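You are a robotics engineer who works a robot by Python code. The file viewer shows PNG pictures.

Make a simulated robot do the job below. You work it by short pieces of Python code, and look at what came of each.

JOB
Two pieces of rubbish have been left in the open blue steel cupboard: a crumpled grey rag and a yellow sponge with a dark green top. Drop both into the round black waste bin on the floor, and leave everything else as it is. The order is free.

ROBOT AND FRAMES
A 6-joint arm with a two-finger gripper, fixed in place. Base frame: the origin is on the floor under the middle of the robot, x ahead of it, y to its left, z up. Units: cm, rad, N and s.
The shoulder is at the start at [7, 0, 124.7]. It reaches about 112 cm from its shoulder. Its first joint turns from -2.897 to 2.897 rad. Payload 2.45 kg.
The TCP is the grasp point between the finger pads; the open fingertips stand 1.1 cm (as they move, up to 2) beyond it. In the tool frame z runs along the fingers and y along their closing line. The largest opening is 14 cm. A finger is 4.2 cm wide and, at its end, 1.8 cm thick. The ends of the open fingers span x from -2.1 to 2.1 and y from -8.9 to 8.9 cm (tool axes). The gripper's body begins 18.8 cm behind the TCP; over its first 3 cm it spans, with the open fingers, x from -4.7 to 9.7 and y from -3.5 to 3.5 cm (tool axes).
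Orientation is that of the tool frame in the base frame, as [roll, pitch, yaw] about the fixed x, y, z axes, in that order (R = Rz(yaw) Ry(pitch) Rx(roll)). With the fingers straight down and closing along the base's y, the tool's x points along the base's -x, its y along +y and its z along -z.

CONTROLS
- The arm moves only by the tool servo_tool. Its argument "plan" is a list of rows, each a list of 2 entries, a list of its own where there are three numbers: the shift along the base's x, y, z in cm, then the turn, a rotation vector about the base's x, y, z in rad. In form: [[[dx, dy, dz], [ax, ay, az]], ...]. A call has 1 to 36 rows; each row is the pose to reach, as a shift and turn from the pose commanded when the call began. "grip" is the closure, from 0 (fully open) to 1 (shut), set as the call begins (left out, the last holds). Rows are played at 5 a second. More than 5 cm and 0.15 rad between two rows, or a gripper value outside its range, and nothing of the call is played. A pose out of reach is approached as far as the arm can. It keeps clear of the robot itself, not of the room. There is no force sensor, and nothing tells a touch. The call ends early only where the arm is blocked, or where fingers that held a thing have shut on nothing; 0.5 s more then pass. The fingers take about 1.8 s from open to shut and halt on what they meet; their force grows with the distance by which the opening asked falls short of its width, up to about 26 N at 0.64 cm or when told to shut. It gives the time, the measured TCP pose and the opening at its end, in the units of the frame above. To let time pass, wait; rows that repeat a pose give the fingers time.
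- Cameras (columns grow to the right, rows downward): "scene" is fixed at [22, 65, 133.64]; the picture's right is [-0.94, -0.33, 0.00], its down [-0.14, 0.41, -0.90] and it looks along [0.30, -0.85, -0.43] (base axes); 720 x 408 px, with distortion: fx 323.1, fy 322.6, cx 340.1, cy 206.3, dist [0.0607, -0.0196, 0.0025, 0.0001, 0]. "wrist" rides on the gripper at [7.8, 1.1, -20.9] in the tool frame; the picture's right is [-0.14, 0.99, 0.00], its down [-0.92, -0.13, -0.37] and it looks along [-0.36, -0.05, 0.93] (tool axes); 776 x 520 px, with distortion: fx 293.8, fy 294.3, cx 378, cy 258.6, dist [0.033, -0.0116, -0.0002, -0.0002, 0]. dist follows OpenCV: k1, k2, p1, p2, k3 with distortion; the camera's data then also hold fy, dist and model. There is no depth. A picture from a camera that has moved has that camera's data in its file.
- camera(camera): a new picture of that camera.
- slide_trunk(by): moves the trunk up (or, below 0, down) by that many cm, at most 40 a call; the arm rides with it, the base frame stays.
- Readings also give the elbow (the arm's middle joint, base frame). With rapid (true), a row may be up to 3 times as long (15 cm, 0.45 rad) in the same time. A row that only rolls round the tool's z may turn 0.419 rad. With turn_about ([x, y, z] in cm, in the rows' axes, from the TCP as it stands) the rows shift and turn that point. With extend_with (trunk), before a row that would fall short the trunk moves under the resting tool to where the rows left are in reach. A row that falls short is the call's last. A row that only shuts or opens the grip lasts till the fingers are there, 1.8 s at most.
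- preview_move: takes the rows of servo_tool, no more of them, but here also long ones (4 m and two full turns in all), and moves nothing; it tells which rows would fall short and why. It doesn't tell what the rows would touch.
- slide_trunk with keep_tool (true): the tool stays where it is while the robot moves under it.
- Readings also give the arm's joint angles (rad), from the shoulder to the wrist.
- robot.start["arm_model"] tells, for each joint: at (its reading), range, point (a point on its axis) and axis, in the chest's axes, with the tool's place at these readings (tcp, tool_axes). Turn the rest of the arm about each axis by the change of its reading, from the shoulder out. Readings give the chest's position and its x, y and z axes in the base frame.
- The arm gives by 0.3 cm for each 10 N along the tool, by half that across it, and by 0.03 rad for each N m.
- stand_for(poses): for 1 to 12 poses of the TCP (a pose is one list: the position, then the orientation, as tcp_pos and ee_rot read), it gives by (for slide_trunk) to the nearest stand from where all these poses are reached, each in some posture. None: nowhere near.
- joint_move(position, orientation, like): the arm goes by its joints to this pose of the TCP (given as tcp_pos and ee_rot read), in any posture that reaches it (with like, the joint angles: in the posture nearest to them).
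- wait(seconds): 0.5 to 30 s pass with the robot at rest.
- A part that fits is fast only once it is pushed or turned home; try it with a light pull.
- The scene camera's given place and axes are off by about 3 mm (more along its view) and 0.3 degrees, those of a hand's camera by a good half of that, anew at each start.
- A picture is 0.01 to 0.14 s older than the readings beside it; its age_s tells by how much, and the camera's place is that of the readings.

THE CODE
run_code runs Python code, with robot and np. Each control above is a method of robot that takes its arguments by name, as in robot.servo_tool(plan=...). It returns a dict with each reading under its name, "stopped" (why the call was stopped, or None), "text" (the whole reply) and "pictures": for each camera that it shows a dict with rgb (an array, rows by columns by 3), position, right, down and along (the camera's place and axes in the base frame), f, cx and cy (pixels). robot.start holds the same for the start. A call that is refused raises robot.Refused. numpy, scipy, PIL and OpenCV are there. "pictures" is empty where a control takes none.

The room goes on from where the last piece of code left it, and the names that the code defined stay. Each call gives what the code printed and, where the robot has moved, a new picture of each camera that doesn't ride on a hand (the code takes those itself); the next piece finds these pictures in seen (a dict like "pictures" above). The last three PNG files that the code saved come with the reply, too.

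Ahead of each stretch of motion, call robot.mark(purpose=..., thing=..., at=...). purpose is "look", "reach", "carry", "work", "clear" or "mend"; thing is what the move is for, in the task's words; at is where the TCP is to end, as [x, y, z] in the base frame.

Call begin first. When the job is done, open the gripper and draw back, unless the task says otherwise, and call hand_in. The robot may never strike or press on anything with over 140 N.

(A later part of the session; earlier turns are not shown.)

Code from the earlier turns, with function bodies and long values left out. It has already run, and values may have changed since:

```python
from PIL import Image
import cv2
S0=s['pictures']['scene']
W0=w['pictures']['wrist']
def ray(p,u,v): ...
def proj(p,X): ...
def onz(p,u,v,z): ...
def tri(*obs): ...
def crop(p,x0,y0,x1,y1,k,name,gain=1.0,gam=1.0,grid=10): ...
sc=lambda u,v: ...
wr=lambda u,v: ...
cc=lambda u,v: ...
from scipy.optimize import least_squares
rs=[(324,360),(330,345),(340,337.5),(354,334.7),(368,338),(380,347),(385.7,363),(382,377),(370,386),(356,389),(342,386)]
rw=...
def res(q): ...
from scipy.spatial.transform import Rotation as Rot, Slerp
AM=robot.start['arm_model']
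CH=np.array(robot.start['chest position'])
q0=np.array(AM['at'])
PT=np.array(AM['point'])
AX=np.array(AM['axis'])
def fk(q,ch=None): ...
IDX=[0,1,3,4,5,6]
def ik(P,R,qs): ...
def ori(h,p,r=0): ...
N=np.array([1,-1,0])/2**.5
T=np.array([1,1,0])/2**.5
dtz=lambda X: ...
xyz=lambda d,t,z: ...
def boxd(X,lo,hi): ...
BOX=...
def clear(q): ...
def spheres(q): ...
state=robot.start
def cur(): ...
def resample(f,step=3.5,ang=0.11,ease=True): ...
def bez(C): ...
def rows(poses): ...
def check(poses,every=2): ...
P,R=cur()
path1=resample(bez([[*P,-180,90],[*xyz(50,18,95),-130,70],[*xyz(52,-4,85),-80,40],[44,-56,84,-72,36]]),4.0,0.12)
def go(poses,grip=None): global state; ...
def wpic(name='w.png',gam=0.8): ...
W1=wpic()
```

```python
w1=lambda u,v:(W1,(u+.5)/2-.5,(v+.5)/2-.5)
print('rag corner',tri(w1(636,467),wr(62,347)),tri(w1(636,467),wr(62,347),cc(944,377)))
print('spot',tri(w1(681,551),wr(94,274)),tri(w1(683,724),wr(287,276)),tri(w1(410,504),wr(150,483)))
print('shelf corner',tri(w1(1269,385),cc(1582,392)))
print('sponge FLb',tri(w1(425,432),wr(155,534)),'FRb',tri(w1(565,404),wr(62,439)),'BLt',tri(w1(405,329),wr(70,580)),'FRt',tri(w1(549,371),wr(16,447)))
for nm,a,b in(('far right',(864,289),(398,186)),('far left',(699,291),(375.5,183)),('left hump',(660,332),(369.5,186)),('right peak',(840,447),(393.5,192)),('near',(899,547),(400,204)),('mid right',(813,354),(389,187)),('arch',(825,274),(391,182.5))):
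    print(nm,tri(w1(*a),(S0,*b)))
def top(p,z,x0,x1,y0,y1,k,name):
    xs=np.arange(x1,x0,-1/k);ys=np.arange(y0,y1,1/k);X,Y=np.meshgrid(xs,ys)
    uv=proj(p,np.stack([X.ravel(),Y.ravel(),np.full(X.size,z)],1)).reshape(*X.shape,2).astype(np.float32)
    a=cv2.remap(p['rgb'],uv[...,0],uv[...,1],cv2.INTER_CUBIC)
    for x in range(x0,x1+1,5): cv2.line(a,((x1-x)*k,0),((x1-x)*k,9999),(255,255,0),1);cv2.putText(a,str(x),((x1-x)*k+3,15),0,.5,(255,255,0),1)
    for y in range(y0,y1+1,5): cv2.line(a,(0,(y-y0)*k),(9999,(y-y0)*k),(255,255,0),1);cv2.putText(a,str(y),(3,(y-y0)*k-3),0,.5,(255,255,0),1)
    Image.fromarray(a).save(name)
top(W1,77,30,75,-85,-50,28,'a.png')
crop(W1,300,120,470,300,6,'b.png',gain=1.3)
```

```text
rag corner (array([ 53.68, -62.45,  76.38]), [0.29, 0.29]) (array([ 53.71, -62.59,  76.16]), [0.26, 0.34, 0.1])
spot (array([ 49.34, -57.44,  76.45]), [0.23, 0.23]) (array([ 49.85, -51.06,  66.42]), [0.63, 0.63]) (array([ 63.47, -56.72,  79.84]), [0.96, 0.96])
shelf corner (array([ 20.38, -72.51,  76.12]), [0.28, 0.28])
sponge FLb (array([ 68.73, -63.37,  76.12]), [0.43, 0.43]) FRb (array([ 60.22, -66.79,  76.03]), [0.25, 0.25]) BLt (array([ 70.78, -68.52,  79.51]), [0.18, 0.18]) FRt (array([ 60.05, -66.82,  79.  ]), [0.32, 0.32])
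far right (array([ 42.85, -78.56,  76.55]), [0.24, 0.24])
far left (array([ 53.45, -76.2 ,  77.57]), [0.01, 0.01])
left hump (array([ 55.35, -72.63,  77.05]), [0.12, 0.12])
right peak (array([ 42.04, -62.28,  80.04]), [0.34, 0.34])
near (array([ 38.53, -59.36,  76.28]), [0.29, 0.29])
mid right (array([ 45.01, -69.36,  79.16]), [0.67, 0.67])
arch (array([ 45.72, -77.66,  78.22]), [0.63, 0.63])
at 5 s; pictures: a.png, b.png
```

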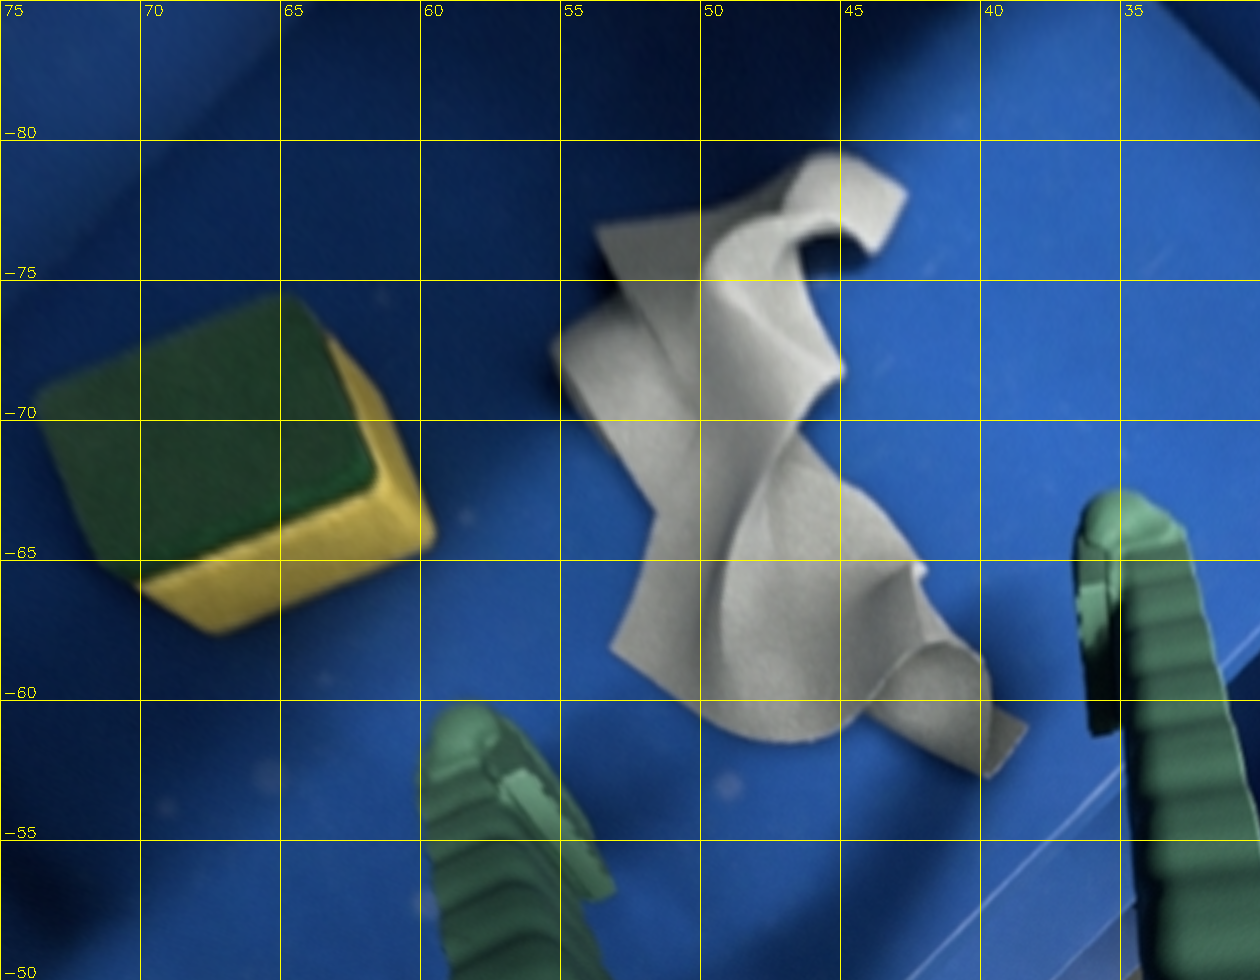

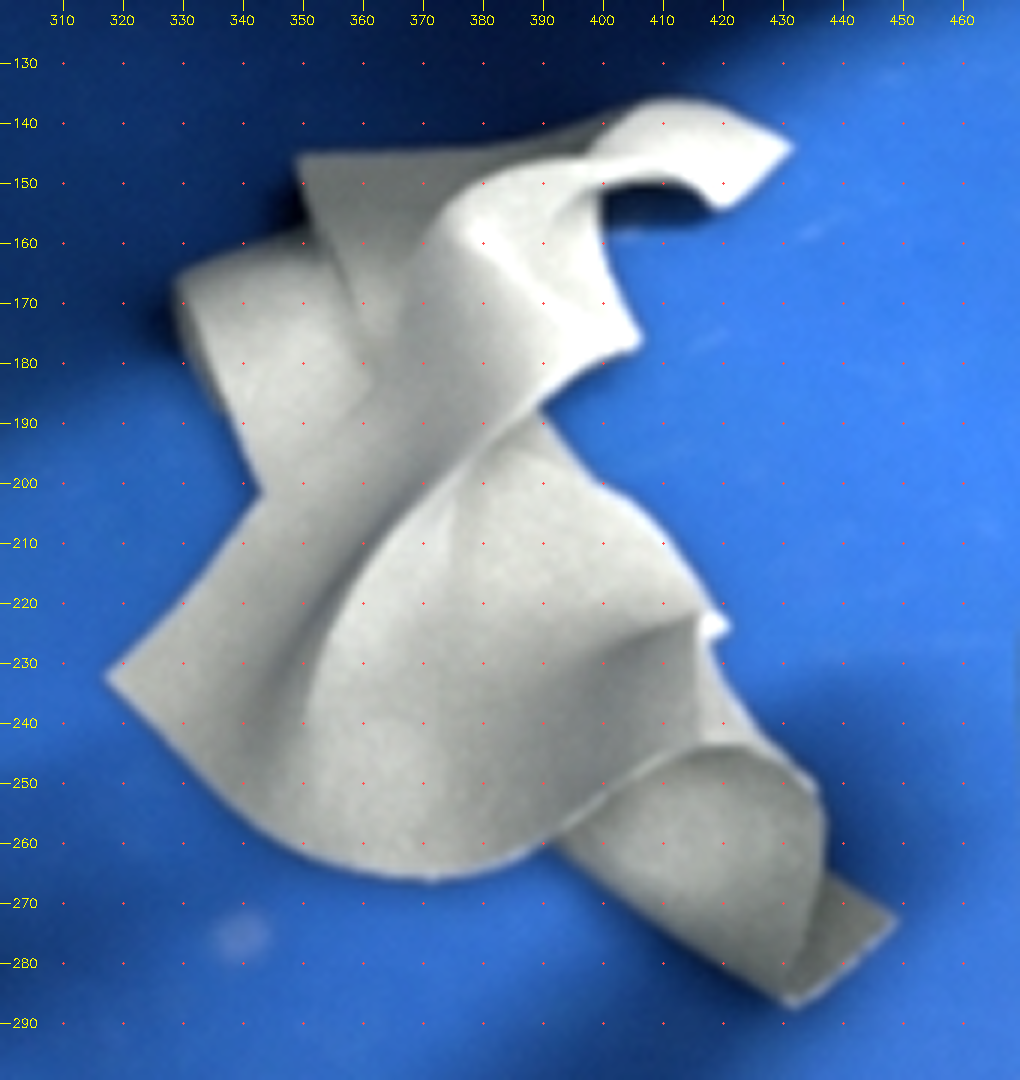

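```python
P,R=cur()
G=[48.5,-66.8,78.8]
path=resample(bez([[*P,-72,36],[46.6,-62,82.8,-73,37],[*G,-74,38]]),2.6,0.1)
check(path)
robot.mark(purpose='reach',thing='crumpled grey rag',at=G)
go(path,0)
W2=wpic('a.png')
if state['stopped'] is None:
    state=robot.servo_tool(plan=[[[0,0,0],[0,0,0]]],grip=1);print(state['text'])
    W3=wpic('b.png')
```

```text
0 [ 44.6 -56.8  83.6] [ 0.83  1.08  2.03 -2.7   0.91 -0.02] dq0.03 e0.0 (5.2, 'cam', 'up') wrist r 49
2 [ 46.2 -61.   82.3] [ 0.86  1.12  1.88 -2.68  0.8  -0.08] dq0.07 e0.0 (3.6, 'cam', 'up') wrist r 53
4 [ 47.7 -64.9  80.3] [ 0.88  1.19  1.72 -2.64  0.71 -0.14] dq0.08 e0.0 (2.4, 'tip', 'sh') wrist r 57
6 [ 48.5 -66.8  78.8] [ 0.89  1.24  1.63 -2.62  0.66 -0.17] dq0.03 e0.0 (0.9, 'tip', 'sh') wrist r 59
every row is in reach
time_s: 6.6
tcp_pos: [48.46, -67.04, 78.87]
ee_rot: [3.138, -0.911, -1.287]
finger_gap: 14.0
joint angles: [0.895, 1.239, 0.0, 1.627, -2.625, 0.661, -0.173]
elbow: [32.51, -31.88, 134.47]
joints allow a turn about the tool's z of: [3.142, -2.793]
trunk travel left (down, up): [-5.7, 17.3]
chest position: [3.96, -0.01, 124.63]
chest axes: [[1.0, 0.0, 0.0], [0.0, 1.0, 0.0001], [0.0, -0.0001, 1.0]]
time_s: 11.7
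tcp_pos: [48.43, -67.0, 78.84]
ee_rot: [3.137, -0.909, -1.286]
finger_gap: 0.33
joint angles: [0.895, 1.239, 0.0, 1.628, -2.625, 0.66, -0.173]
elbow: [32.51, -31.88, 134.47]
joints allow a turn about the tool's z of: [3.142, -2.793]
trunk travel left (down, up): [-5.7, 17.3]
chest position: [3.96, 0.0, 124.63]
chest axes: [[1.0, 0.0, 0.0], [0.0, 1.0, 0.0], [0.0, 0.0, 1.0]]
at 12 s; pictures: scene, a.png, b.png
```

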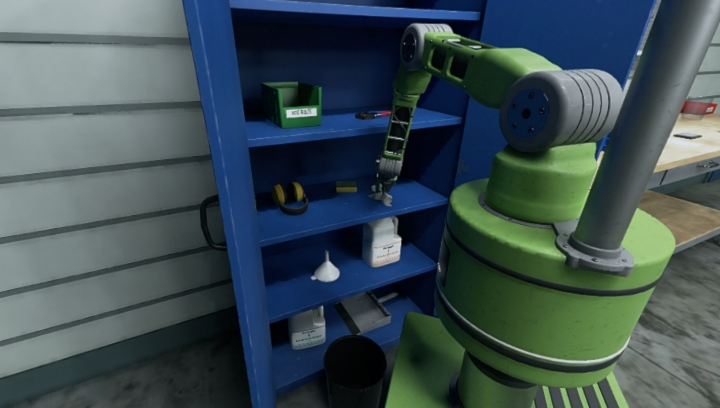

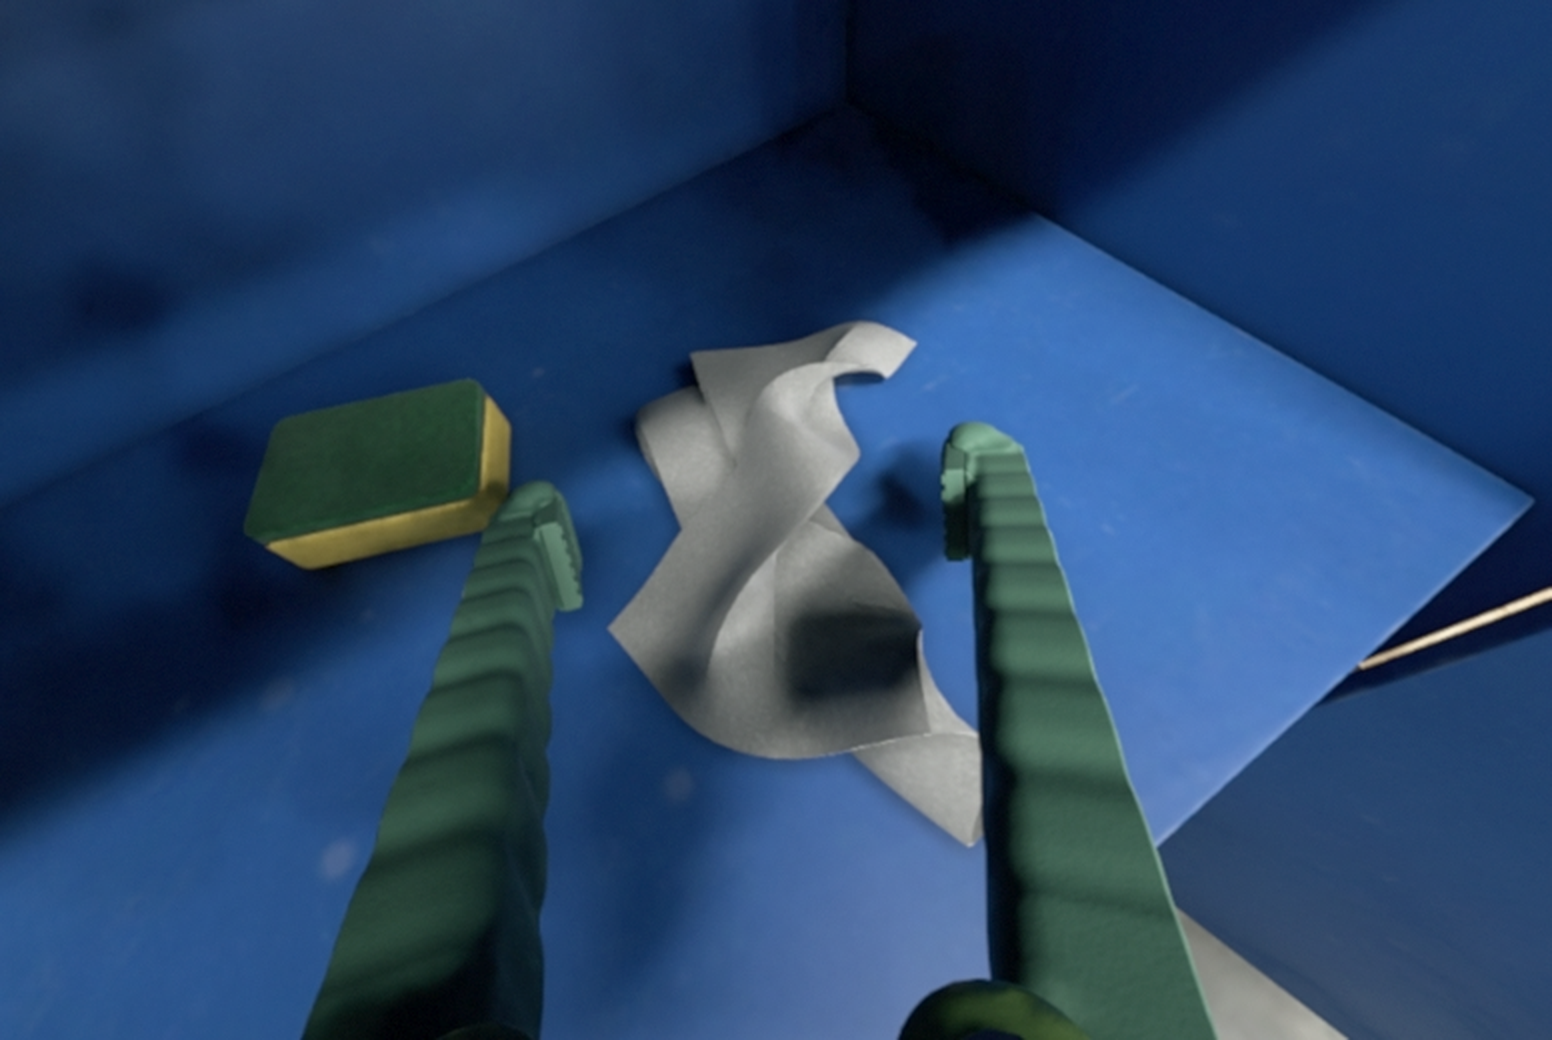

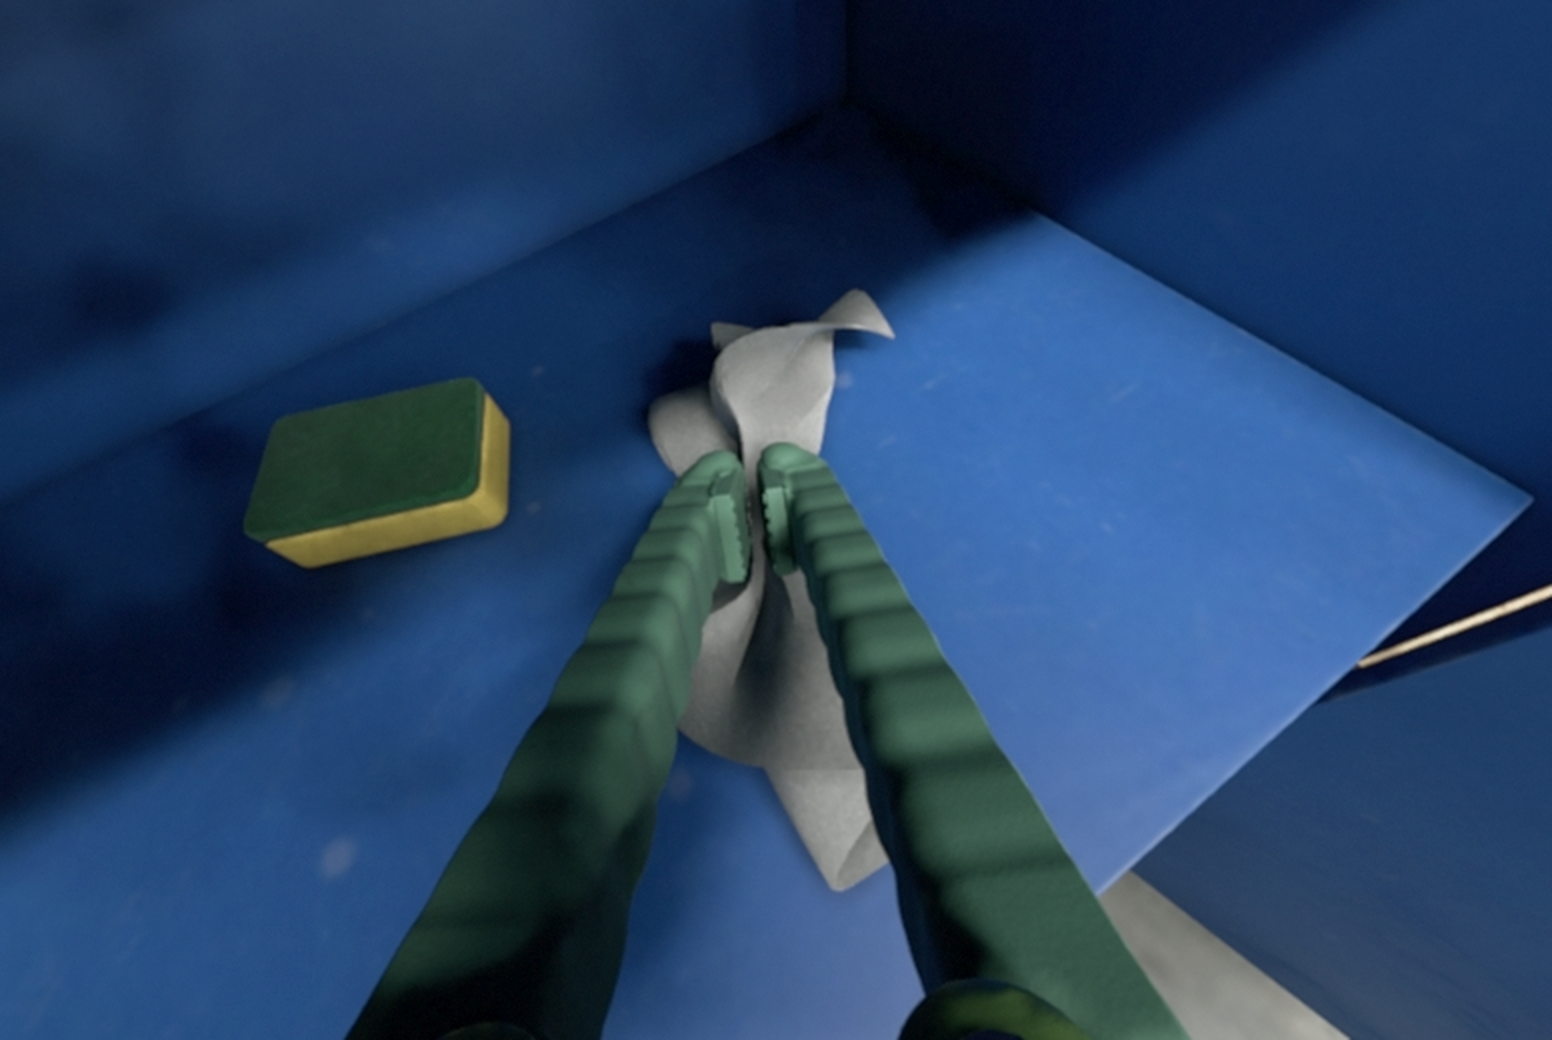

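```python
P,R=cur()
E=[45,-58,87]
path=resample(bez([[*P,-74,38],[47.6,-64.6,84.5,-74,33],[*E,-74,32]]),2.6,0.1)
q=np.array(state['joint angles']);mins=[]
for p,r in path:
    q,e=ik(p,r,q);mins.append([c for c in clear(q) if c[1]!='tip'][0])
print(mins)
if min(m[0] for m in mins)>2.5:
    robot.mark(purpose='carry',thing='crumpled grey rag',at=E)
    go(path)
    W4=wpic('a.png')
    S4=robot.camera(camera='scene')['pictures']['scene'];crop(S4,330,130,450,230,9,'b.png',gam=.7)
```

```text
[(4.2, 'fore', 'up'), (4.2, 'cam', 'up'), (2.8, 'cam', 'up'), (2.0, 'cam', 'up'), (2.4, 'cam', 'up'), (3.3, 'cam', 'up'), (3.8, 'cam', 'up')]
at 12 s; pictures: none, as the robot has not moved
```

```python
E=[45,-58,86]
path=resample(bez([[*P,-74,38],[47.4,-64,83.5,-74,31],[*E,-74,31]]),2.6,0.1)
q=np.array(state['joint angles']);mins=[]
for p,r in path:
    q,e=ik(p,r,q);mins.append([c for c in clear(q) if c[1]!='tip'][0])
print(mins)
if min(m[0] for m in mins)>2.5:
    robot.mark(purpose='carry',thing='crumpled grey rag',at=E)
    go(path)
    W4=wpic('a.png')
    S4=robot.camera(camera='scene')['pictures']['scene'];crop(S4,330,130,450,230,9,'b.png',gam=.7)
```

```text
[(4.4, 'fore', 'up'), (4.8, 'cam', 'up'), (3.8, 'cam', 'up'), (3.4, 'cam', 'up'), (3.6, 'cam', 'up'), (4.3, 'cam', 'up'), (4.7, 'cam', 'up')]
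time_s: 13.5
tcp_pos: [44.92, -58.13, 86.1]
ee_rot: [-3.13, -1.029, -1.296]
finger_gap: 0.33
joint angles: [0.812, 1.079, 0.0, 2.03, -2.66, 1.0, -0.012]
elbow: [33.73, -28.18, 140.84]
joints allow a turn about the tool's z of: [2.967, -2.967]
trunk travel left (down, up): [-5.7, 17.3]
chest position: [3.97, 0.0, 124.62]
chest axes: [[1.0, 0.0, -0.0001], [0.0, 1.0, 0.0], [0.0001, 0.0, 1.0]]
at 14 s; pictures: scene, a.png, b.png
```

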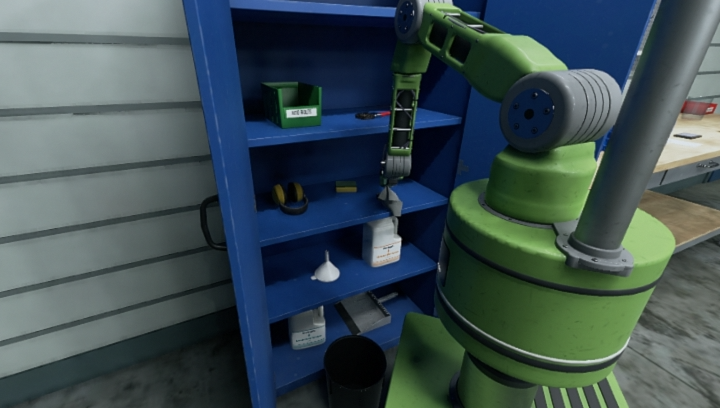

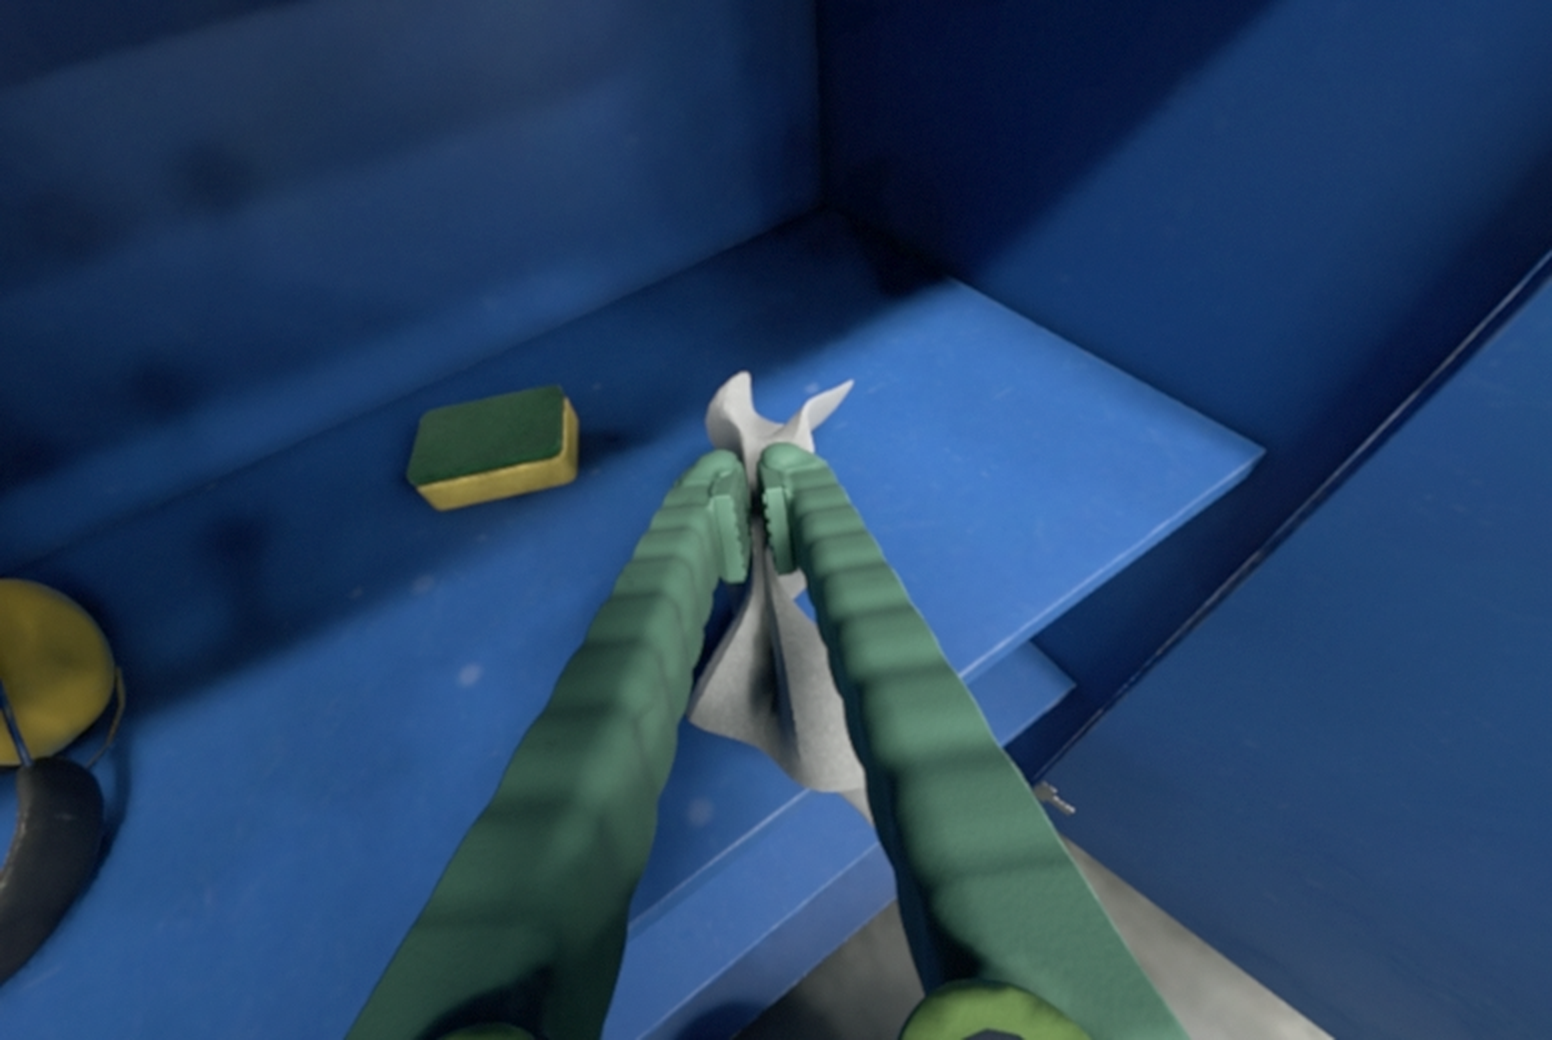

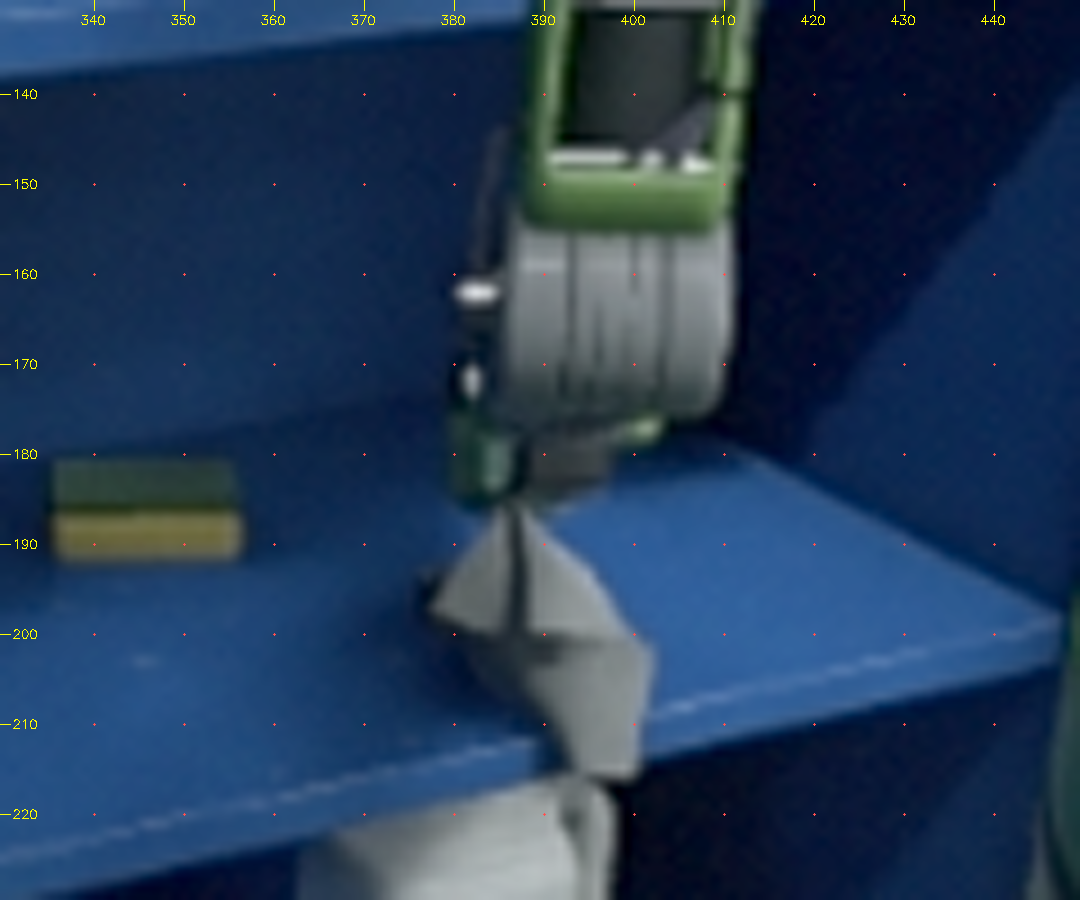

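```python
BOX['sh']=((66.2,-38,73.3),(108,48,76))
P,R=cur()
E=[45.4,-20.4,41]
path2=resample(bez([[*P,-74,31],[40,-42,87,-82,35],[43,-24,80,-88,50],[*E,-85,58]]),4.0,0.1)
check(path2)
for z in (36,33):
    q,e=ik(np.array([45.4,-20.4,z]),ori(-85,62),[.1,1.8,0,1,-1.6,.6,0]);print(z,q.round(2))
```

```text
0 [ 44.4 -56.3  86.2] [ 0.78  1.07  2.07 -2.61  1.01 -0.  ] dq0.05 e0.0 (5.7, 'cam', 'up') wrist r 48
2 [ 42.9 -48.9  85.6] [ 0.65  1.04  2.2  -2.46  1.04  0.07] dq0.08 e0.0 (7.2, 'tip', 'sh') wrist r 44
4 [ 42.3 -41.7  83.3] [ 0.49  1.06  2.25 -2.31  1.01  0.16] dq0.08 e0.0 (5.3, 'tip', 'sh') wrist r 42
6 [ 42.4 -35.4  79.2] [ 0.35  1.12  2.24 -2.19  0.94  0.24] dq0.07 e0.0 (4.9, 'tip', 'sh') wrist r 41
8 [ 42.8 -30.3  73.6] [ 0.24  1.22  2.17 -2.12  0.87  0.31] dq0.06 e0.0 (7.3, 'tip', 'sh') wrist r 42
10 [ 43.4 -26.6  67. ] [ 0.17  1.36  2.05 -2.08  0.8   0.36] dq0.07 e0.0 (11.0, 'tip', 'sh') wrist r 42
12 [ 44.  -23.9  60. ] [ 0.13  1.5   1.9  -2.06  0.74  0.38] dq0.08 e0.0 (13.8, 'elbow', 'door') wrist r 43
14 [ 44.6 -22.1  52.6] [ 0.11  1.65  1.71 -2.04  0.68  0.36] dq0.10 e0.0 (13.7, 'elbow', 'door') wrist r 43
16 [ 45.1 -20.9  45.1] [ 0.1   1.82  1.49 -1.98  0.62  0.28] dq0.12 e0.0 (12.8, 'tip', 'low') wrist r 44
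18 [ 45.4 -20.4  41. ] [ 0.09  1.92  1.35 -1.93  0.59  0.21] dq0.05 e0.0 (12.5, 'tip', 'low') wrist r 44
every row is in reach
36 [ 0.15  2.02  0.    1.17 -1.9   0.5   0.11]
33 [ 0.15  2.12  0.    1.03 -1.8   0.49 -0.  ]
at 15 s; pictures: scene
```

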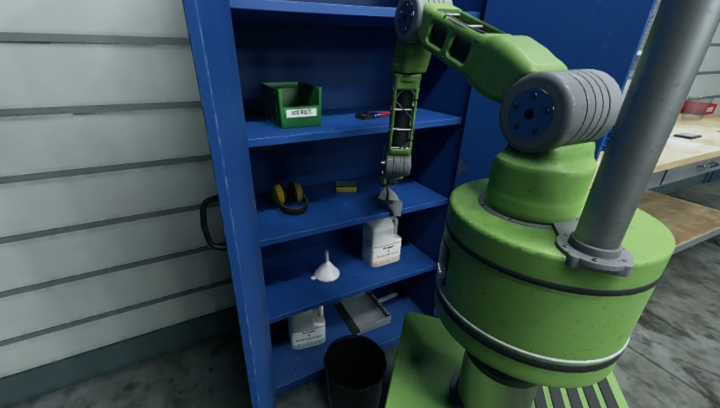

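```python
path2=resample(bez([[*P,-74,31],[39,-41,89.5,-82,35],[43,-23,81,-88,50],[*E,-85,58]]),3.8,0.1)
robot.mark(purpose='carry',thing='crumpled grey rag',at=E)
go(path2)
W5=wpic('a.png',.7)
S5=robot.camera(camera='scene')['pictures']['scene'];crop(S5,280,250,430,408,6,'b.png',gam=.6)
print(proj(W5,[[45.4,-20.2,z] for z in(26.8,31,36,41)])*2)
```

```text
time_s: 19.1
tcp_pos: [45.26, -20.42, 41.03]
ee_rot: [3.136, -0.565, -1.486]
finger_gap: 0.33
joint angles: [0.089, 1.922, 0.0, 1.337, -1.908, 0.595, 0.197]
elbow: [44.55, -3.65, 106.71]
joints allow a turn about the tool's z of: [2.793, -3.142]
trunk travel left (down, up): [-5.7, 17.3]
chest position: [3.96, -0.02, 124.63]
chest axes: [[1.0, 0.0, 0.0], [0.0, 1.0, 0.0002], [0.0, -0.0002, 1.0]]
[[770.36727654 557.65371262]
 [766.85101042 548.88604112]
 [761.28404057 535.00536487]
 [753.28352724 515.05763547]]
at 20 s; pictures: scene, a.png, b.png
```

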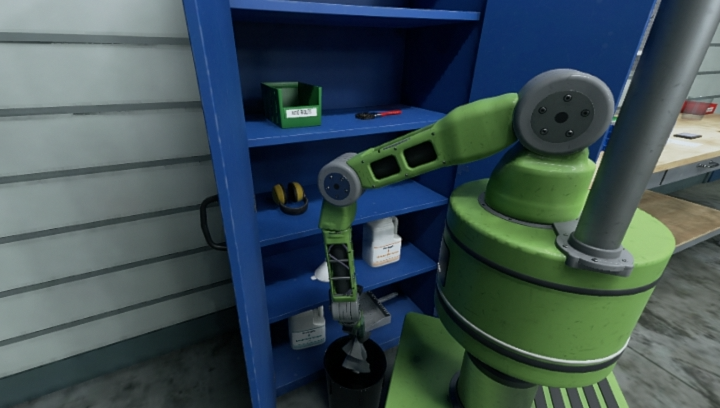

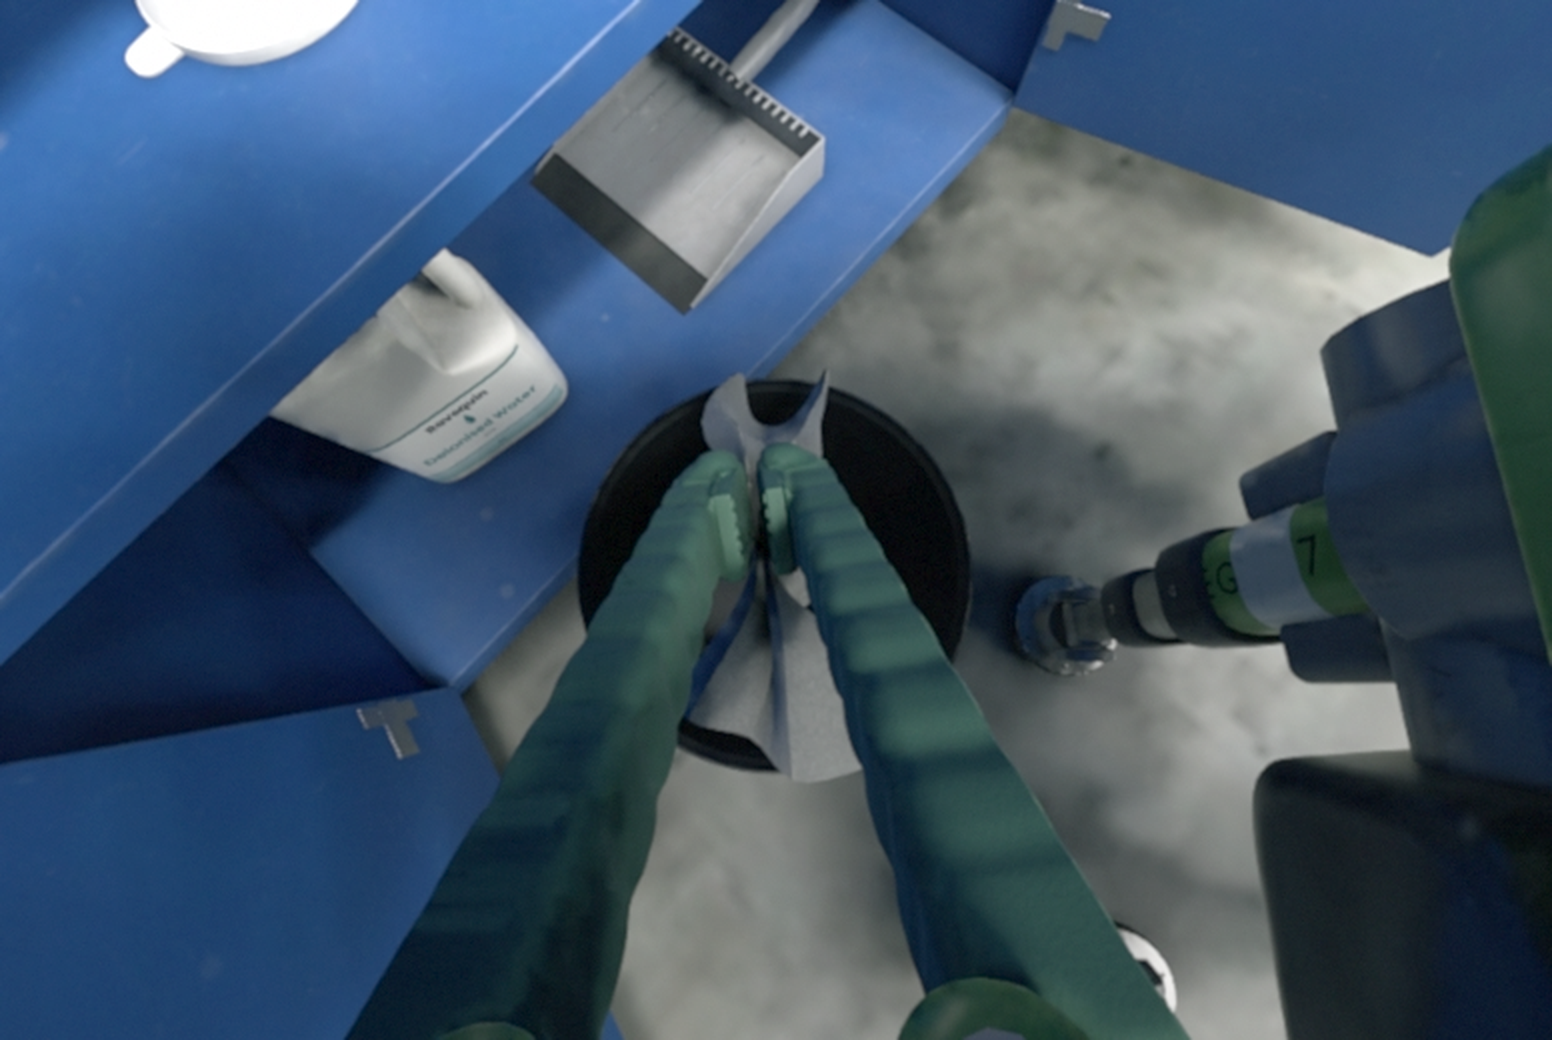

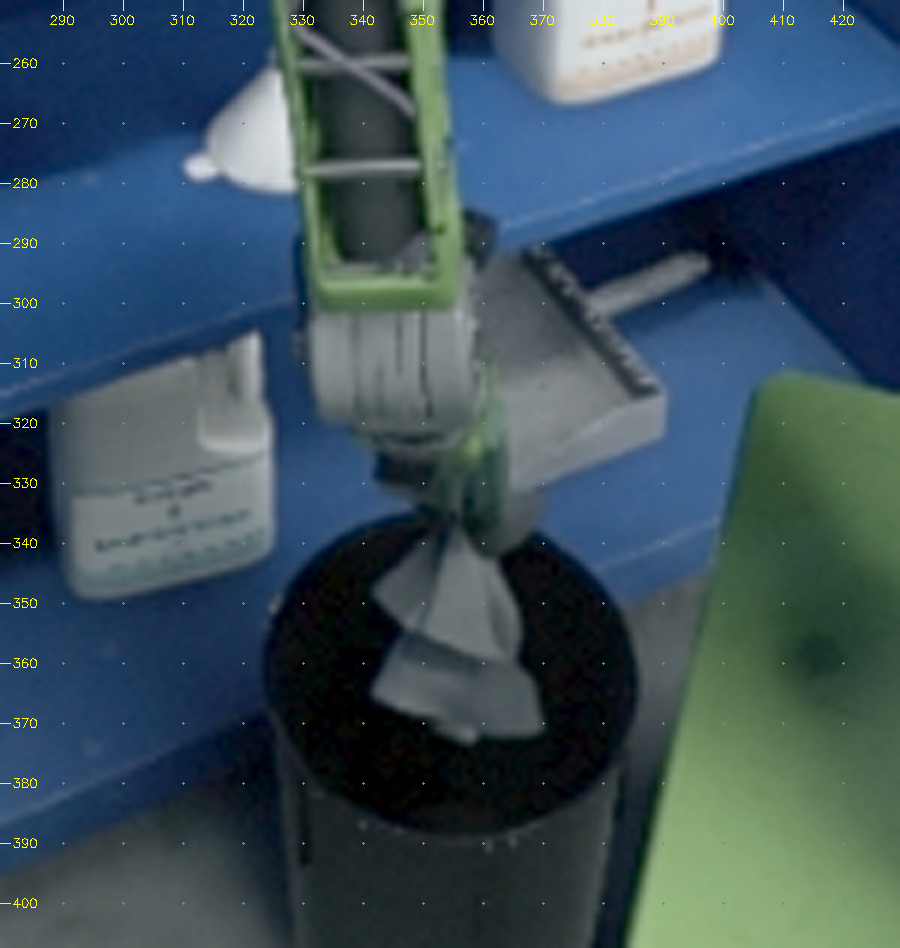

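```python
w5=lambda u,v:(W5,(u+.5)/2-.5,(v+.5)/2-.5)
r5=[(780,379),(860,399),(930,460),(971,570),(955,660),(740,768),(690,752),(580,580),(600,490),(660,417)]
def res(q):
    return [np.linalg.norm(onz(p,u,v,q[2])[:2]-q[:2])-q[3] for p,L in((S0,rs),(W0,rw),(W5,[w5(*a)[1:] for a in r5])) for u,v in L]
r=least_squares(res,[45,-20,27,12]);print(r.x,np.round(r.fun,1))
print(tri(w5(690,722),(S5,341.5,348.5)),tri(w5(790,778),(S5,351,357)),tri(w5(865,768),(S5,365,359)))
print([onz(*w5(745,372),z).round(1) for z in(34,38,41)])
print([onz(S5,370,371,z).round(1) for z in(26,29,32)])
```

```text
[ 45.43317849 -20.00196941  27.01938365  11.87574352] [ 0.2  0.  -0.  -0.1 -0.4 -0.4 -0.5 -0.1 -0.2 -0.   0.1  0.3  0.3  0.3
  0.2  0.2  0.3  0.1 -0.1 -0.4 -0.5  0.   0.2 -0.  -0.  -0.2  0.1  0.3
  0.2  0.2  0.  -0.  -0. ]
(array([ 48.39, -12.54,  39.54]), [0.16, 0.16]) (array([ 44.45, -10.47,  39.41]), [0.03, 0.03]) (array([ 40.7 , -11.02,  39.39]), [1.01, 1.01])
[array([ 46.1, -29.2,  34. ]), array([ 45.8, -27.4,  38. ]), array([ 45.6, -26. ,  41. ])]
[array([ 39.2, -17.8,  26. ]), array([ 38.7, -15.5,  29. ]), array([ 38.2, -13.2,  32. ])]
at 20 s; pictures: none, as the robot has not moved
```

```python
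P,R=cur()
E=[46,-22,36.5]
path=resample(bez([[*P,-85,58],[*E,-83,59]]),2.5,0.1,ease=False)
pv=robot.preview_move(plan=rows(path))['text'];print(pv)
if 'every row' in pv:
    robot.mark(purpose='carry',thing='crumpled grey rag',at=E)
    go(path)
    if state['stopped'] is None:
        robot.mark(purpose='clear',thing='crumpled grey rag',at=E)
        state=robot.servo_tool(plan=[[[0,0,0],[0,0,0]]],grip=0);print(state['text'])
    W6=wpic('a.png',.6)
```

```text
every row is in reach
time_s: 21.6
tcp_pos: [46.21, -21.97, 36.15]
ee_rot: [3.141, -0.538, -1.448]
finger_gap: 0.33
joint angles: [0.15, 2.042, 0.0, 1.141, -1.908, 0.552, 0.075]
elbow: [41.85, -4.96, 102.11]
joints allow a turn about the tool's z of: [2.793, -2.967]
trunk travel left (down, up): [-5.7, 17.3]
chest position: [3.95, 0.01, 124.63]
chest axes: [[1.0, 0.0, 0.0001], [0.0, 1.0, -0.0001], [-0.0001, 0.0001, 1.0]]
time_s: 23.8
tcp_pos: [46.21, -21.98, 36.14]
ee_rot: [-3.14, -0.538, -1.446]
finger_gap: 13.93
joint angles: [0.15, 2.042, 0.0, 1.143, -1.915, 0.553, 0.08]
elbow: [41.85, -4.96, 102.11]
joints allow a turn about the tool's z of: [2.793, -2.967]
trunk travel left (down, up): [-5.7, 17.3]
chest position: [3.96, 0.0, 124.63]
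chest axes: [[1.0, 0.0, 0.0], [0.0, 1.0, 0.0], [0.0, 0.0, 1.0]]
at 24 s; pictures: scene, a.png
```

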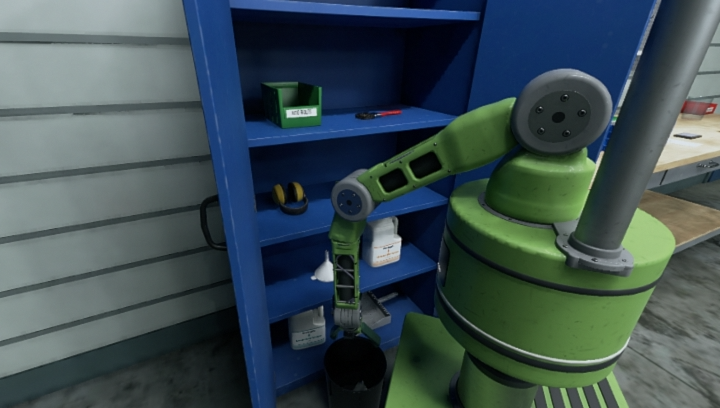

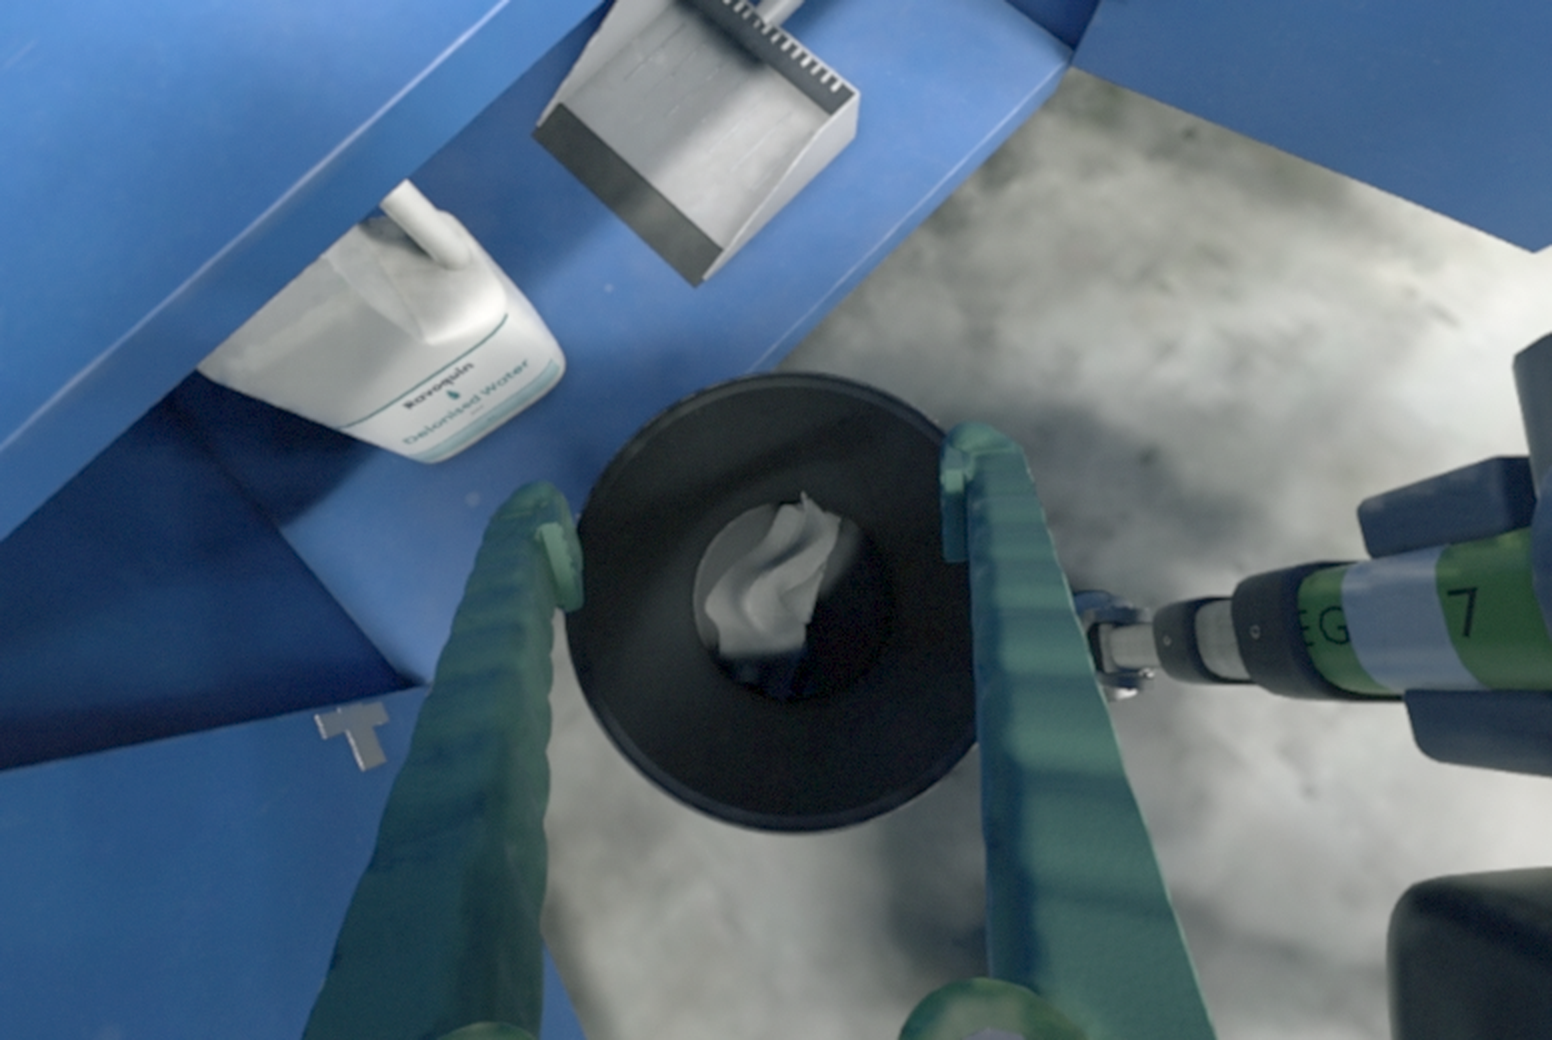

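```python
wp=lambda p,u,v:(p,(u+.5)/2-.5,(v+.5)/2-.5)
print('FRt',tri(wp(W3,476,492),wp(W1,547,373),wp(W4,560,453),wr(18,447)))
print('BRt',tri(wp(W3,476,380),wp(W1,547,306),wp(W4,559,387)))
print('BLt',tri(wp(W3,277,420),wp(W1,405,330),wp(W4,423,412),wr(70,580)))
print('spot',tri(wp(W3,337,858),wp(W4,468,675),wr(226,419)))
print('corner',tri(wp(W3,1533,498),wp(W4,1265,451),w1(1269,385),cc(1582,392)))
top(W3,79.4,55,80,-80,-55,36,'a.png')
print('ear',tri(wp(W4,118,670),wr(363,606)),[onz(*wp(W4,103,815),z).round(1) for z in (77,80)],[onz(*wp(W4,113,665),z).round(1) for z in (79,82)])
for h in(-66,-69):
  for p in(14,16,18):
    q,e=ik(np.array([65.5,-68,78.6]),ori(h,p),[.7,1.58,0,1.07,-2.45,.85,-.3]);print(h,p,[c for c in clear(q) if c[1]!='tip'][:3])
```

```text
FRt (array([ 59.96, -66.4 ,  79.05]), [0.17, 0.19, 0.12, 0.46])
BRt (array([ 62.61, -72.17,  78.89]), [0.04, 0.1, 0.06])
BLt (array([ 70.78, -68.52,  79.4 ]), [0.12, 0.17, 0.04, 0.26])
spot (array([ 60.39, -53.13,  76.47]), [0.13, 0.13, 0.19])
corner (array([ 20.28, -72.84,  76.07]), [0.14, 0.13, 0.22, 0.41])
ear (array([ 77.76, -49.16,  77.85]), [0.83, 0.83]) [array([ 74.3, -43.7,  77. ]), array([ 70.4, -43.9,  80. ])] [array([ 77.8, -49.7,  79. ]), array([ 73.2, -49.2,  82. ])]
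-66 14 [(2.7, 'body', 'sh'), (4.2, 'fore', 'up'), (4.4, 'fore', 'up')]
-66 16 [(3.5, 'body', 'sh'), (3.6, 'fore', 'up'), (3.7, 'fore', 'up')]
-66 18 [(3.0, 'fore', 'up'), (3.1, 'fore', 'up'), (3.6, 'fore', 'up')]
-69 14 [(2.7, 'body', 'sh'), (4.0, 'fore', 'up'), (4.2, 'fore', 'up')]
-69 16 [(3.4, 'fore', 'up'), (3.5, 'body', 'sh'), (3.6, 'fore', 'up')]
-69 18 [(2.9, 'fore', 'up'), (2.9, 'fore', 'up'), (3.5, 'fore', 'up')]
at 24 s; pictures: a.png
```

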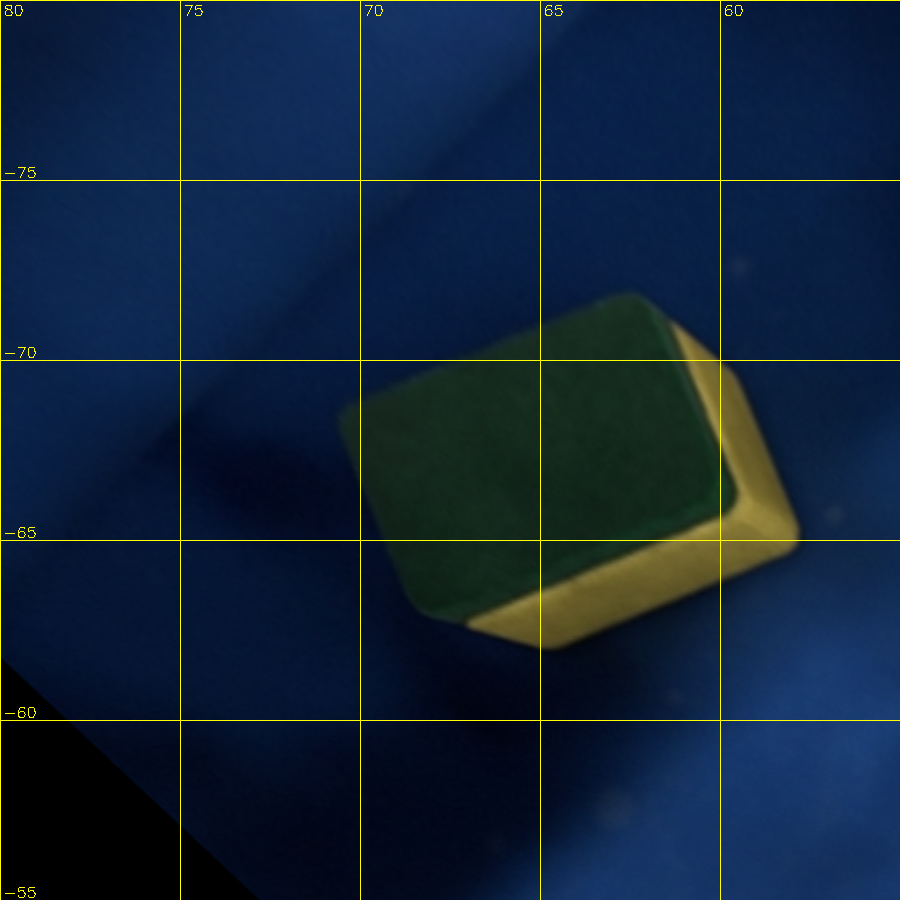

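```python
BOX['ear']=((79,17,76),(100,36,87))
P,R=cur()
E=[61.6,-58.3,81.5]
path3=resample(bez([[*P,-83,59],[43,-22,68,-85,52],[40,-28,92,-80,25],[53,-42,86,-70,18],[*E,-68,17]]),4.2,0.1)
check(path3)
```

```text
0 [ 46.  -22.   38.1] [ 0.14  1.99  1.23 -1.95  0.57  0.14] dq0.08 e0.0 (11.1, 'tip', 'low') wrist r 44
2 [ 45.2 -22.2  46.2] [ 0.12  1.8   1.52 -2.05  0.66  0.3 ] dq0.14 e0.0 (12.3, 'tip', 'low') wrist r 43
4 [ 44.5 -22.8  54.2] [ 0.1   1.64  1.76 -2.07  0.75  0.37] dq0.11 e0.0 (13.5, 'elbow', 'door') wrist r 42
6 [ 44.  -24.   62.1] [ 0.08  1.5   1.94 -2.06  0.84  0.39] dq0.09 e0.0 (12.5, 'elbow', 'door') wrist r 41
8 [ 43.9 -25.9  69.9] [ 0.07  1.36  2.09 -2.03  0.94  0.38] dq0.07 e0.0 (10.4, 'tip', 'sh') wrist r 41
10 [ 44.8 -29.2  77.2] [ 0.11  1.26  2.18 -2.04  1.06  0.33] dq0.07 e0.0 (7.4, 'tip', 'sh') wrist r 40
12 [ 47.2 -34.4  82.7] [ 0.2   1.2   2.2  -2.11  1.2   0.25] dq0.07 e0.0 (5.8, 'tip', 'sh') wrist r 41
14 [ 51.1 -41.   84.8] [ 0.34  1.21  2.1  -2.25  1.29  0.14] dq0.07 e0.0 (6.4, 'tip', 'sh') wrist r 44
16 [ 55.4 -47.8  84.2] [ 0.47  1.27  1.92 -2.39  1.28  0.04] dq0.09 e0.0 (3.2, 'tip', 'ear') wrist r 49
18 [ 59.5 -54.5  82.6] [ 0.56  1.35  1.7  -2.49  1.19 -0.06] dq0.12 e0.0 (4.2, 'tip', 'ear') wrist r 55
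20 [ 61.6 -58.3  81.5] [ 0.61  1.4   1.56 -2.52  1.12 -0.11] dq0.05 e0.0 (3.1, 'tip', 'sh') wrist r 58
every row is in reach
at 24 s; pictures: scene
```

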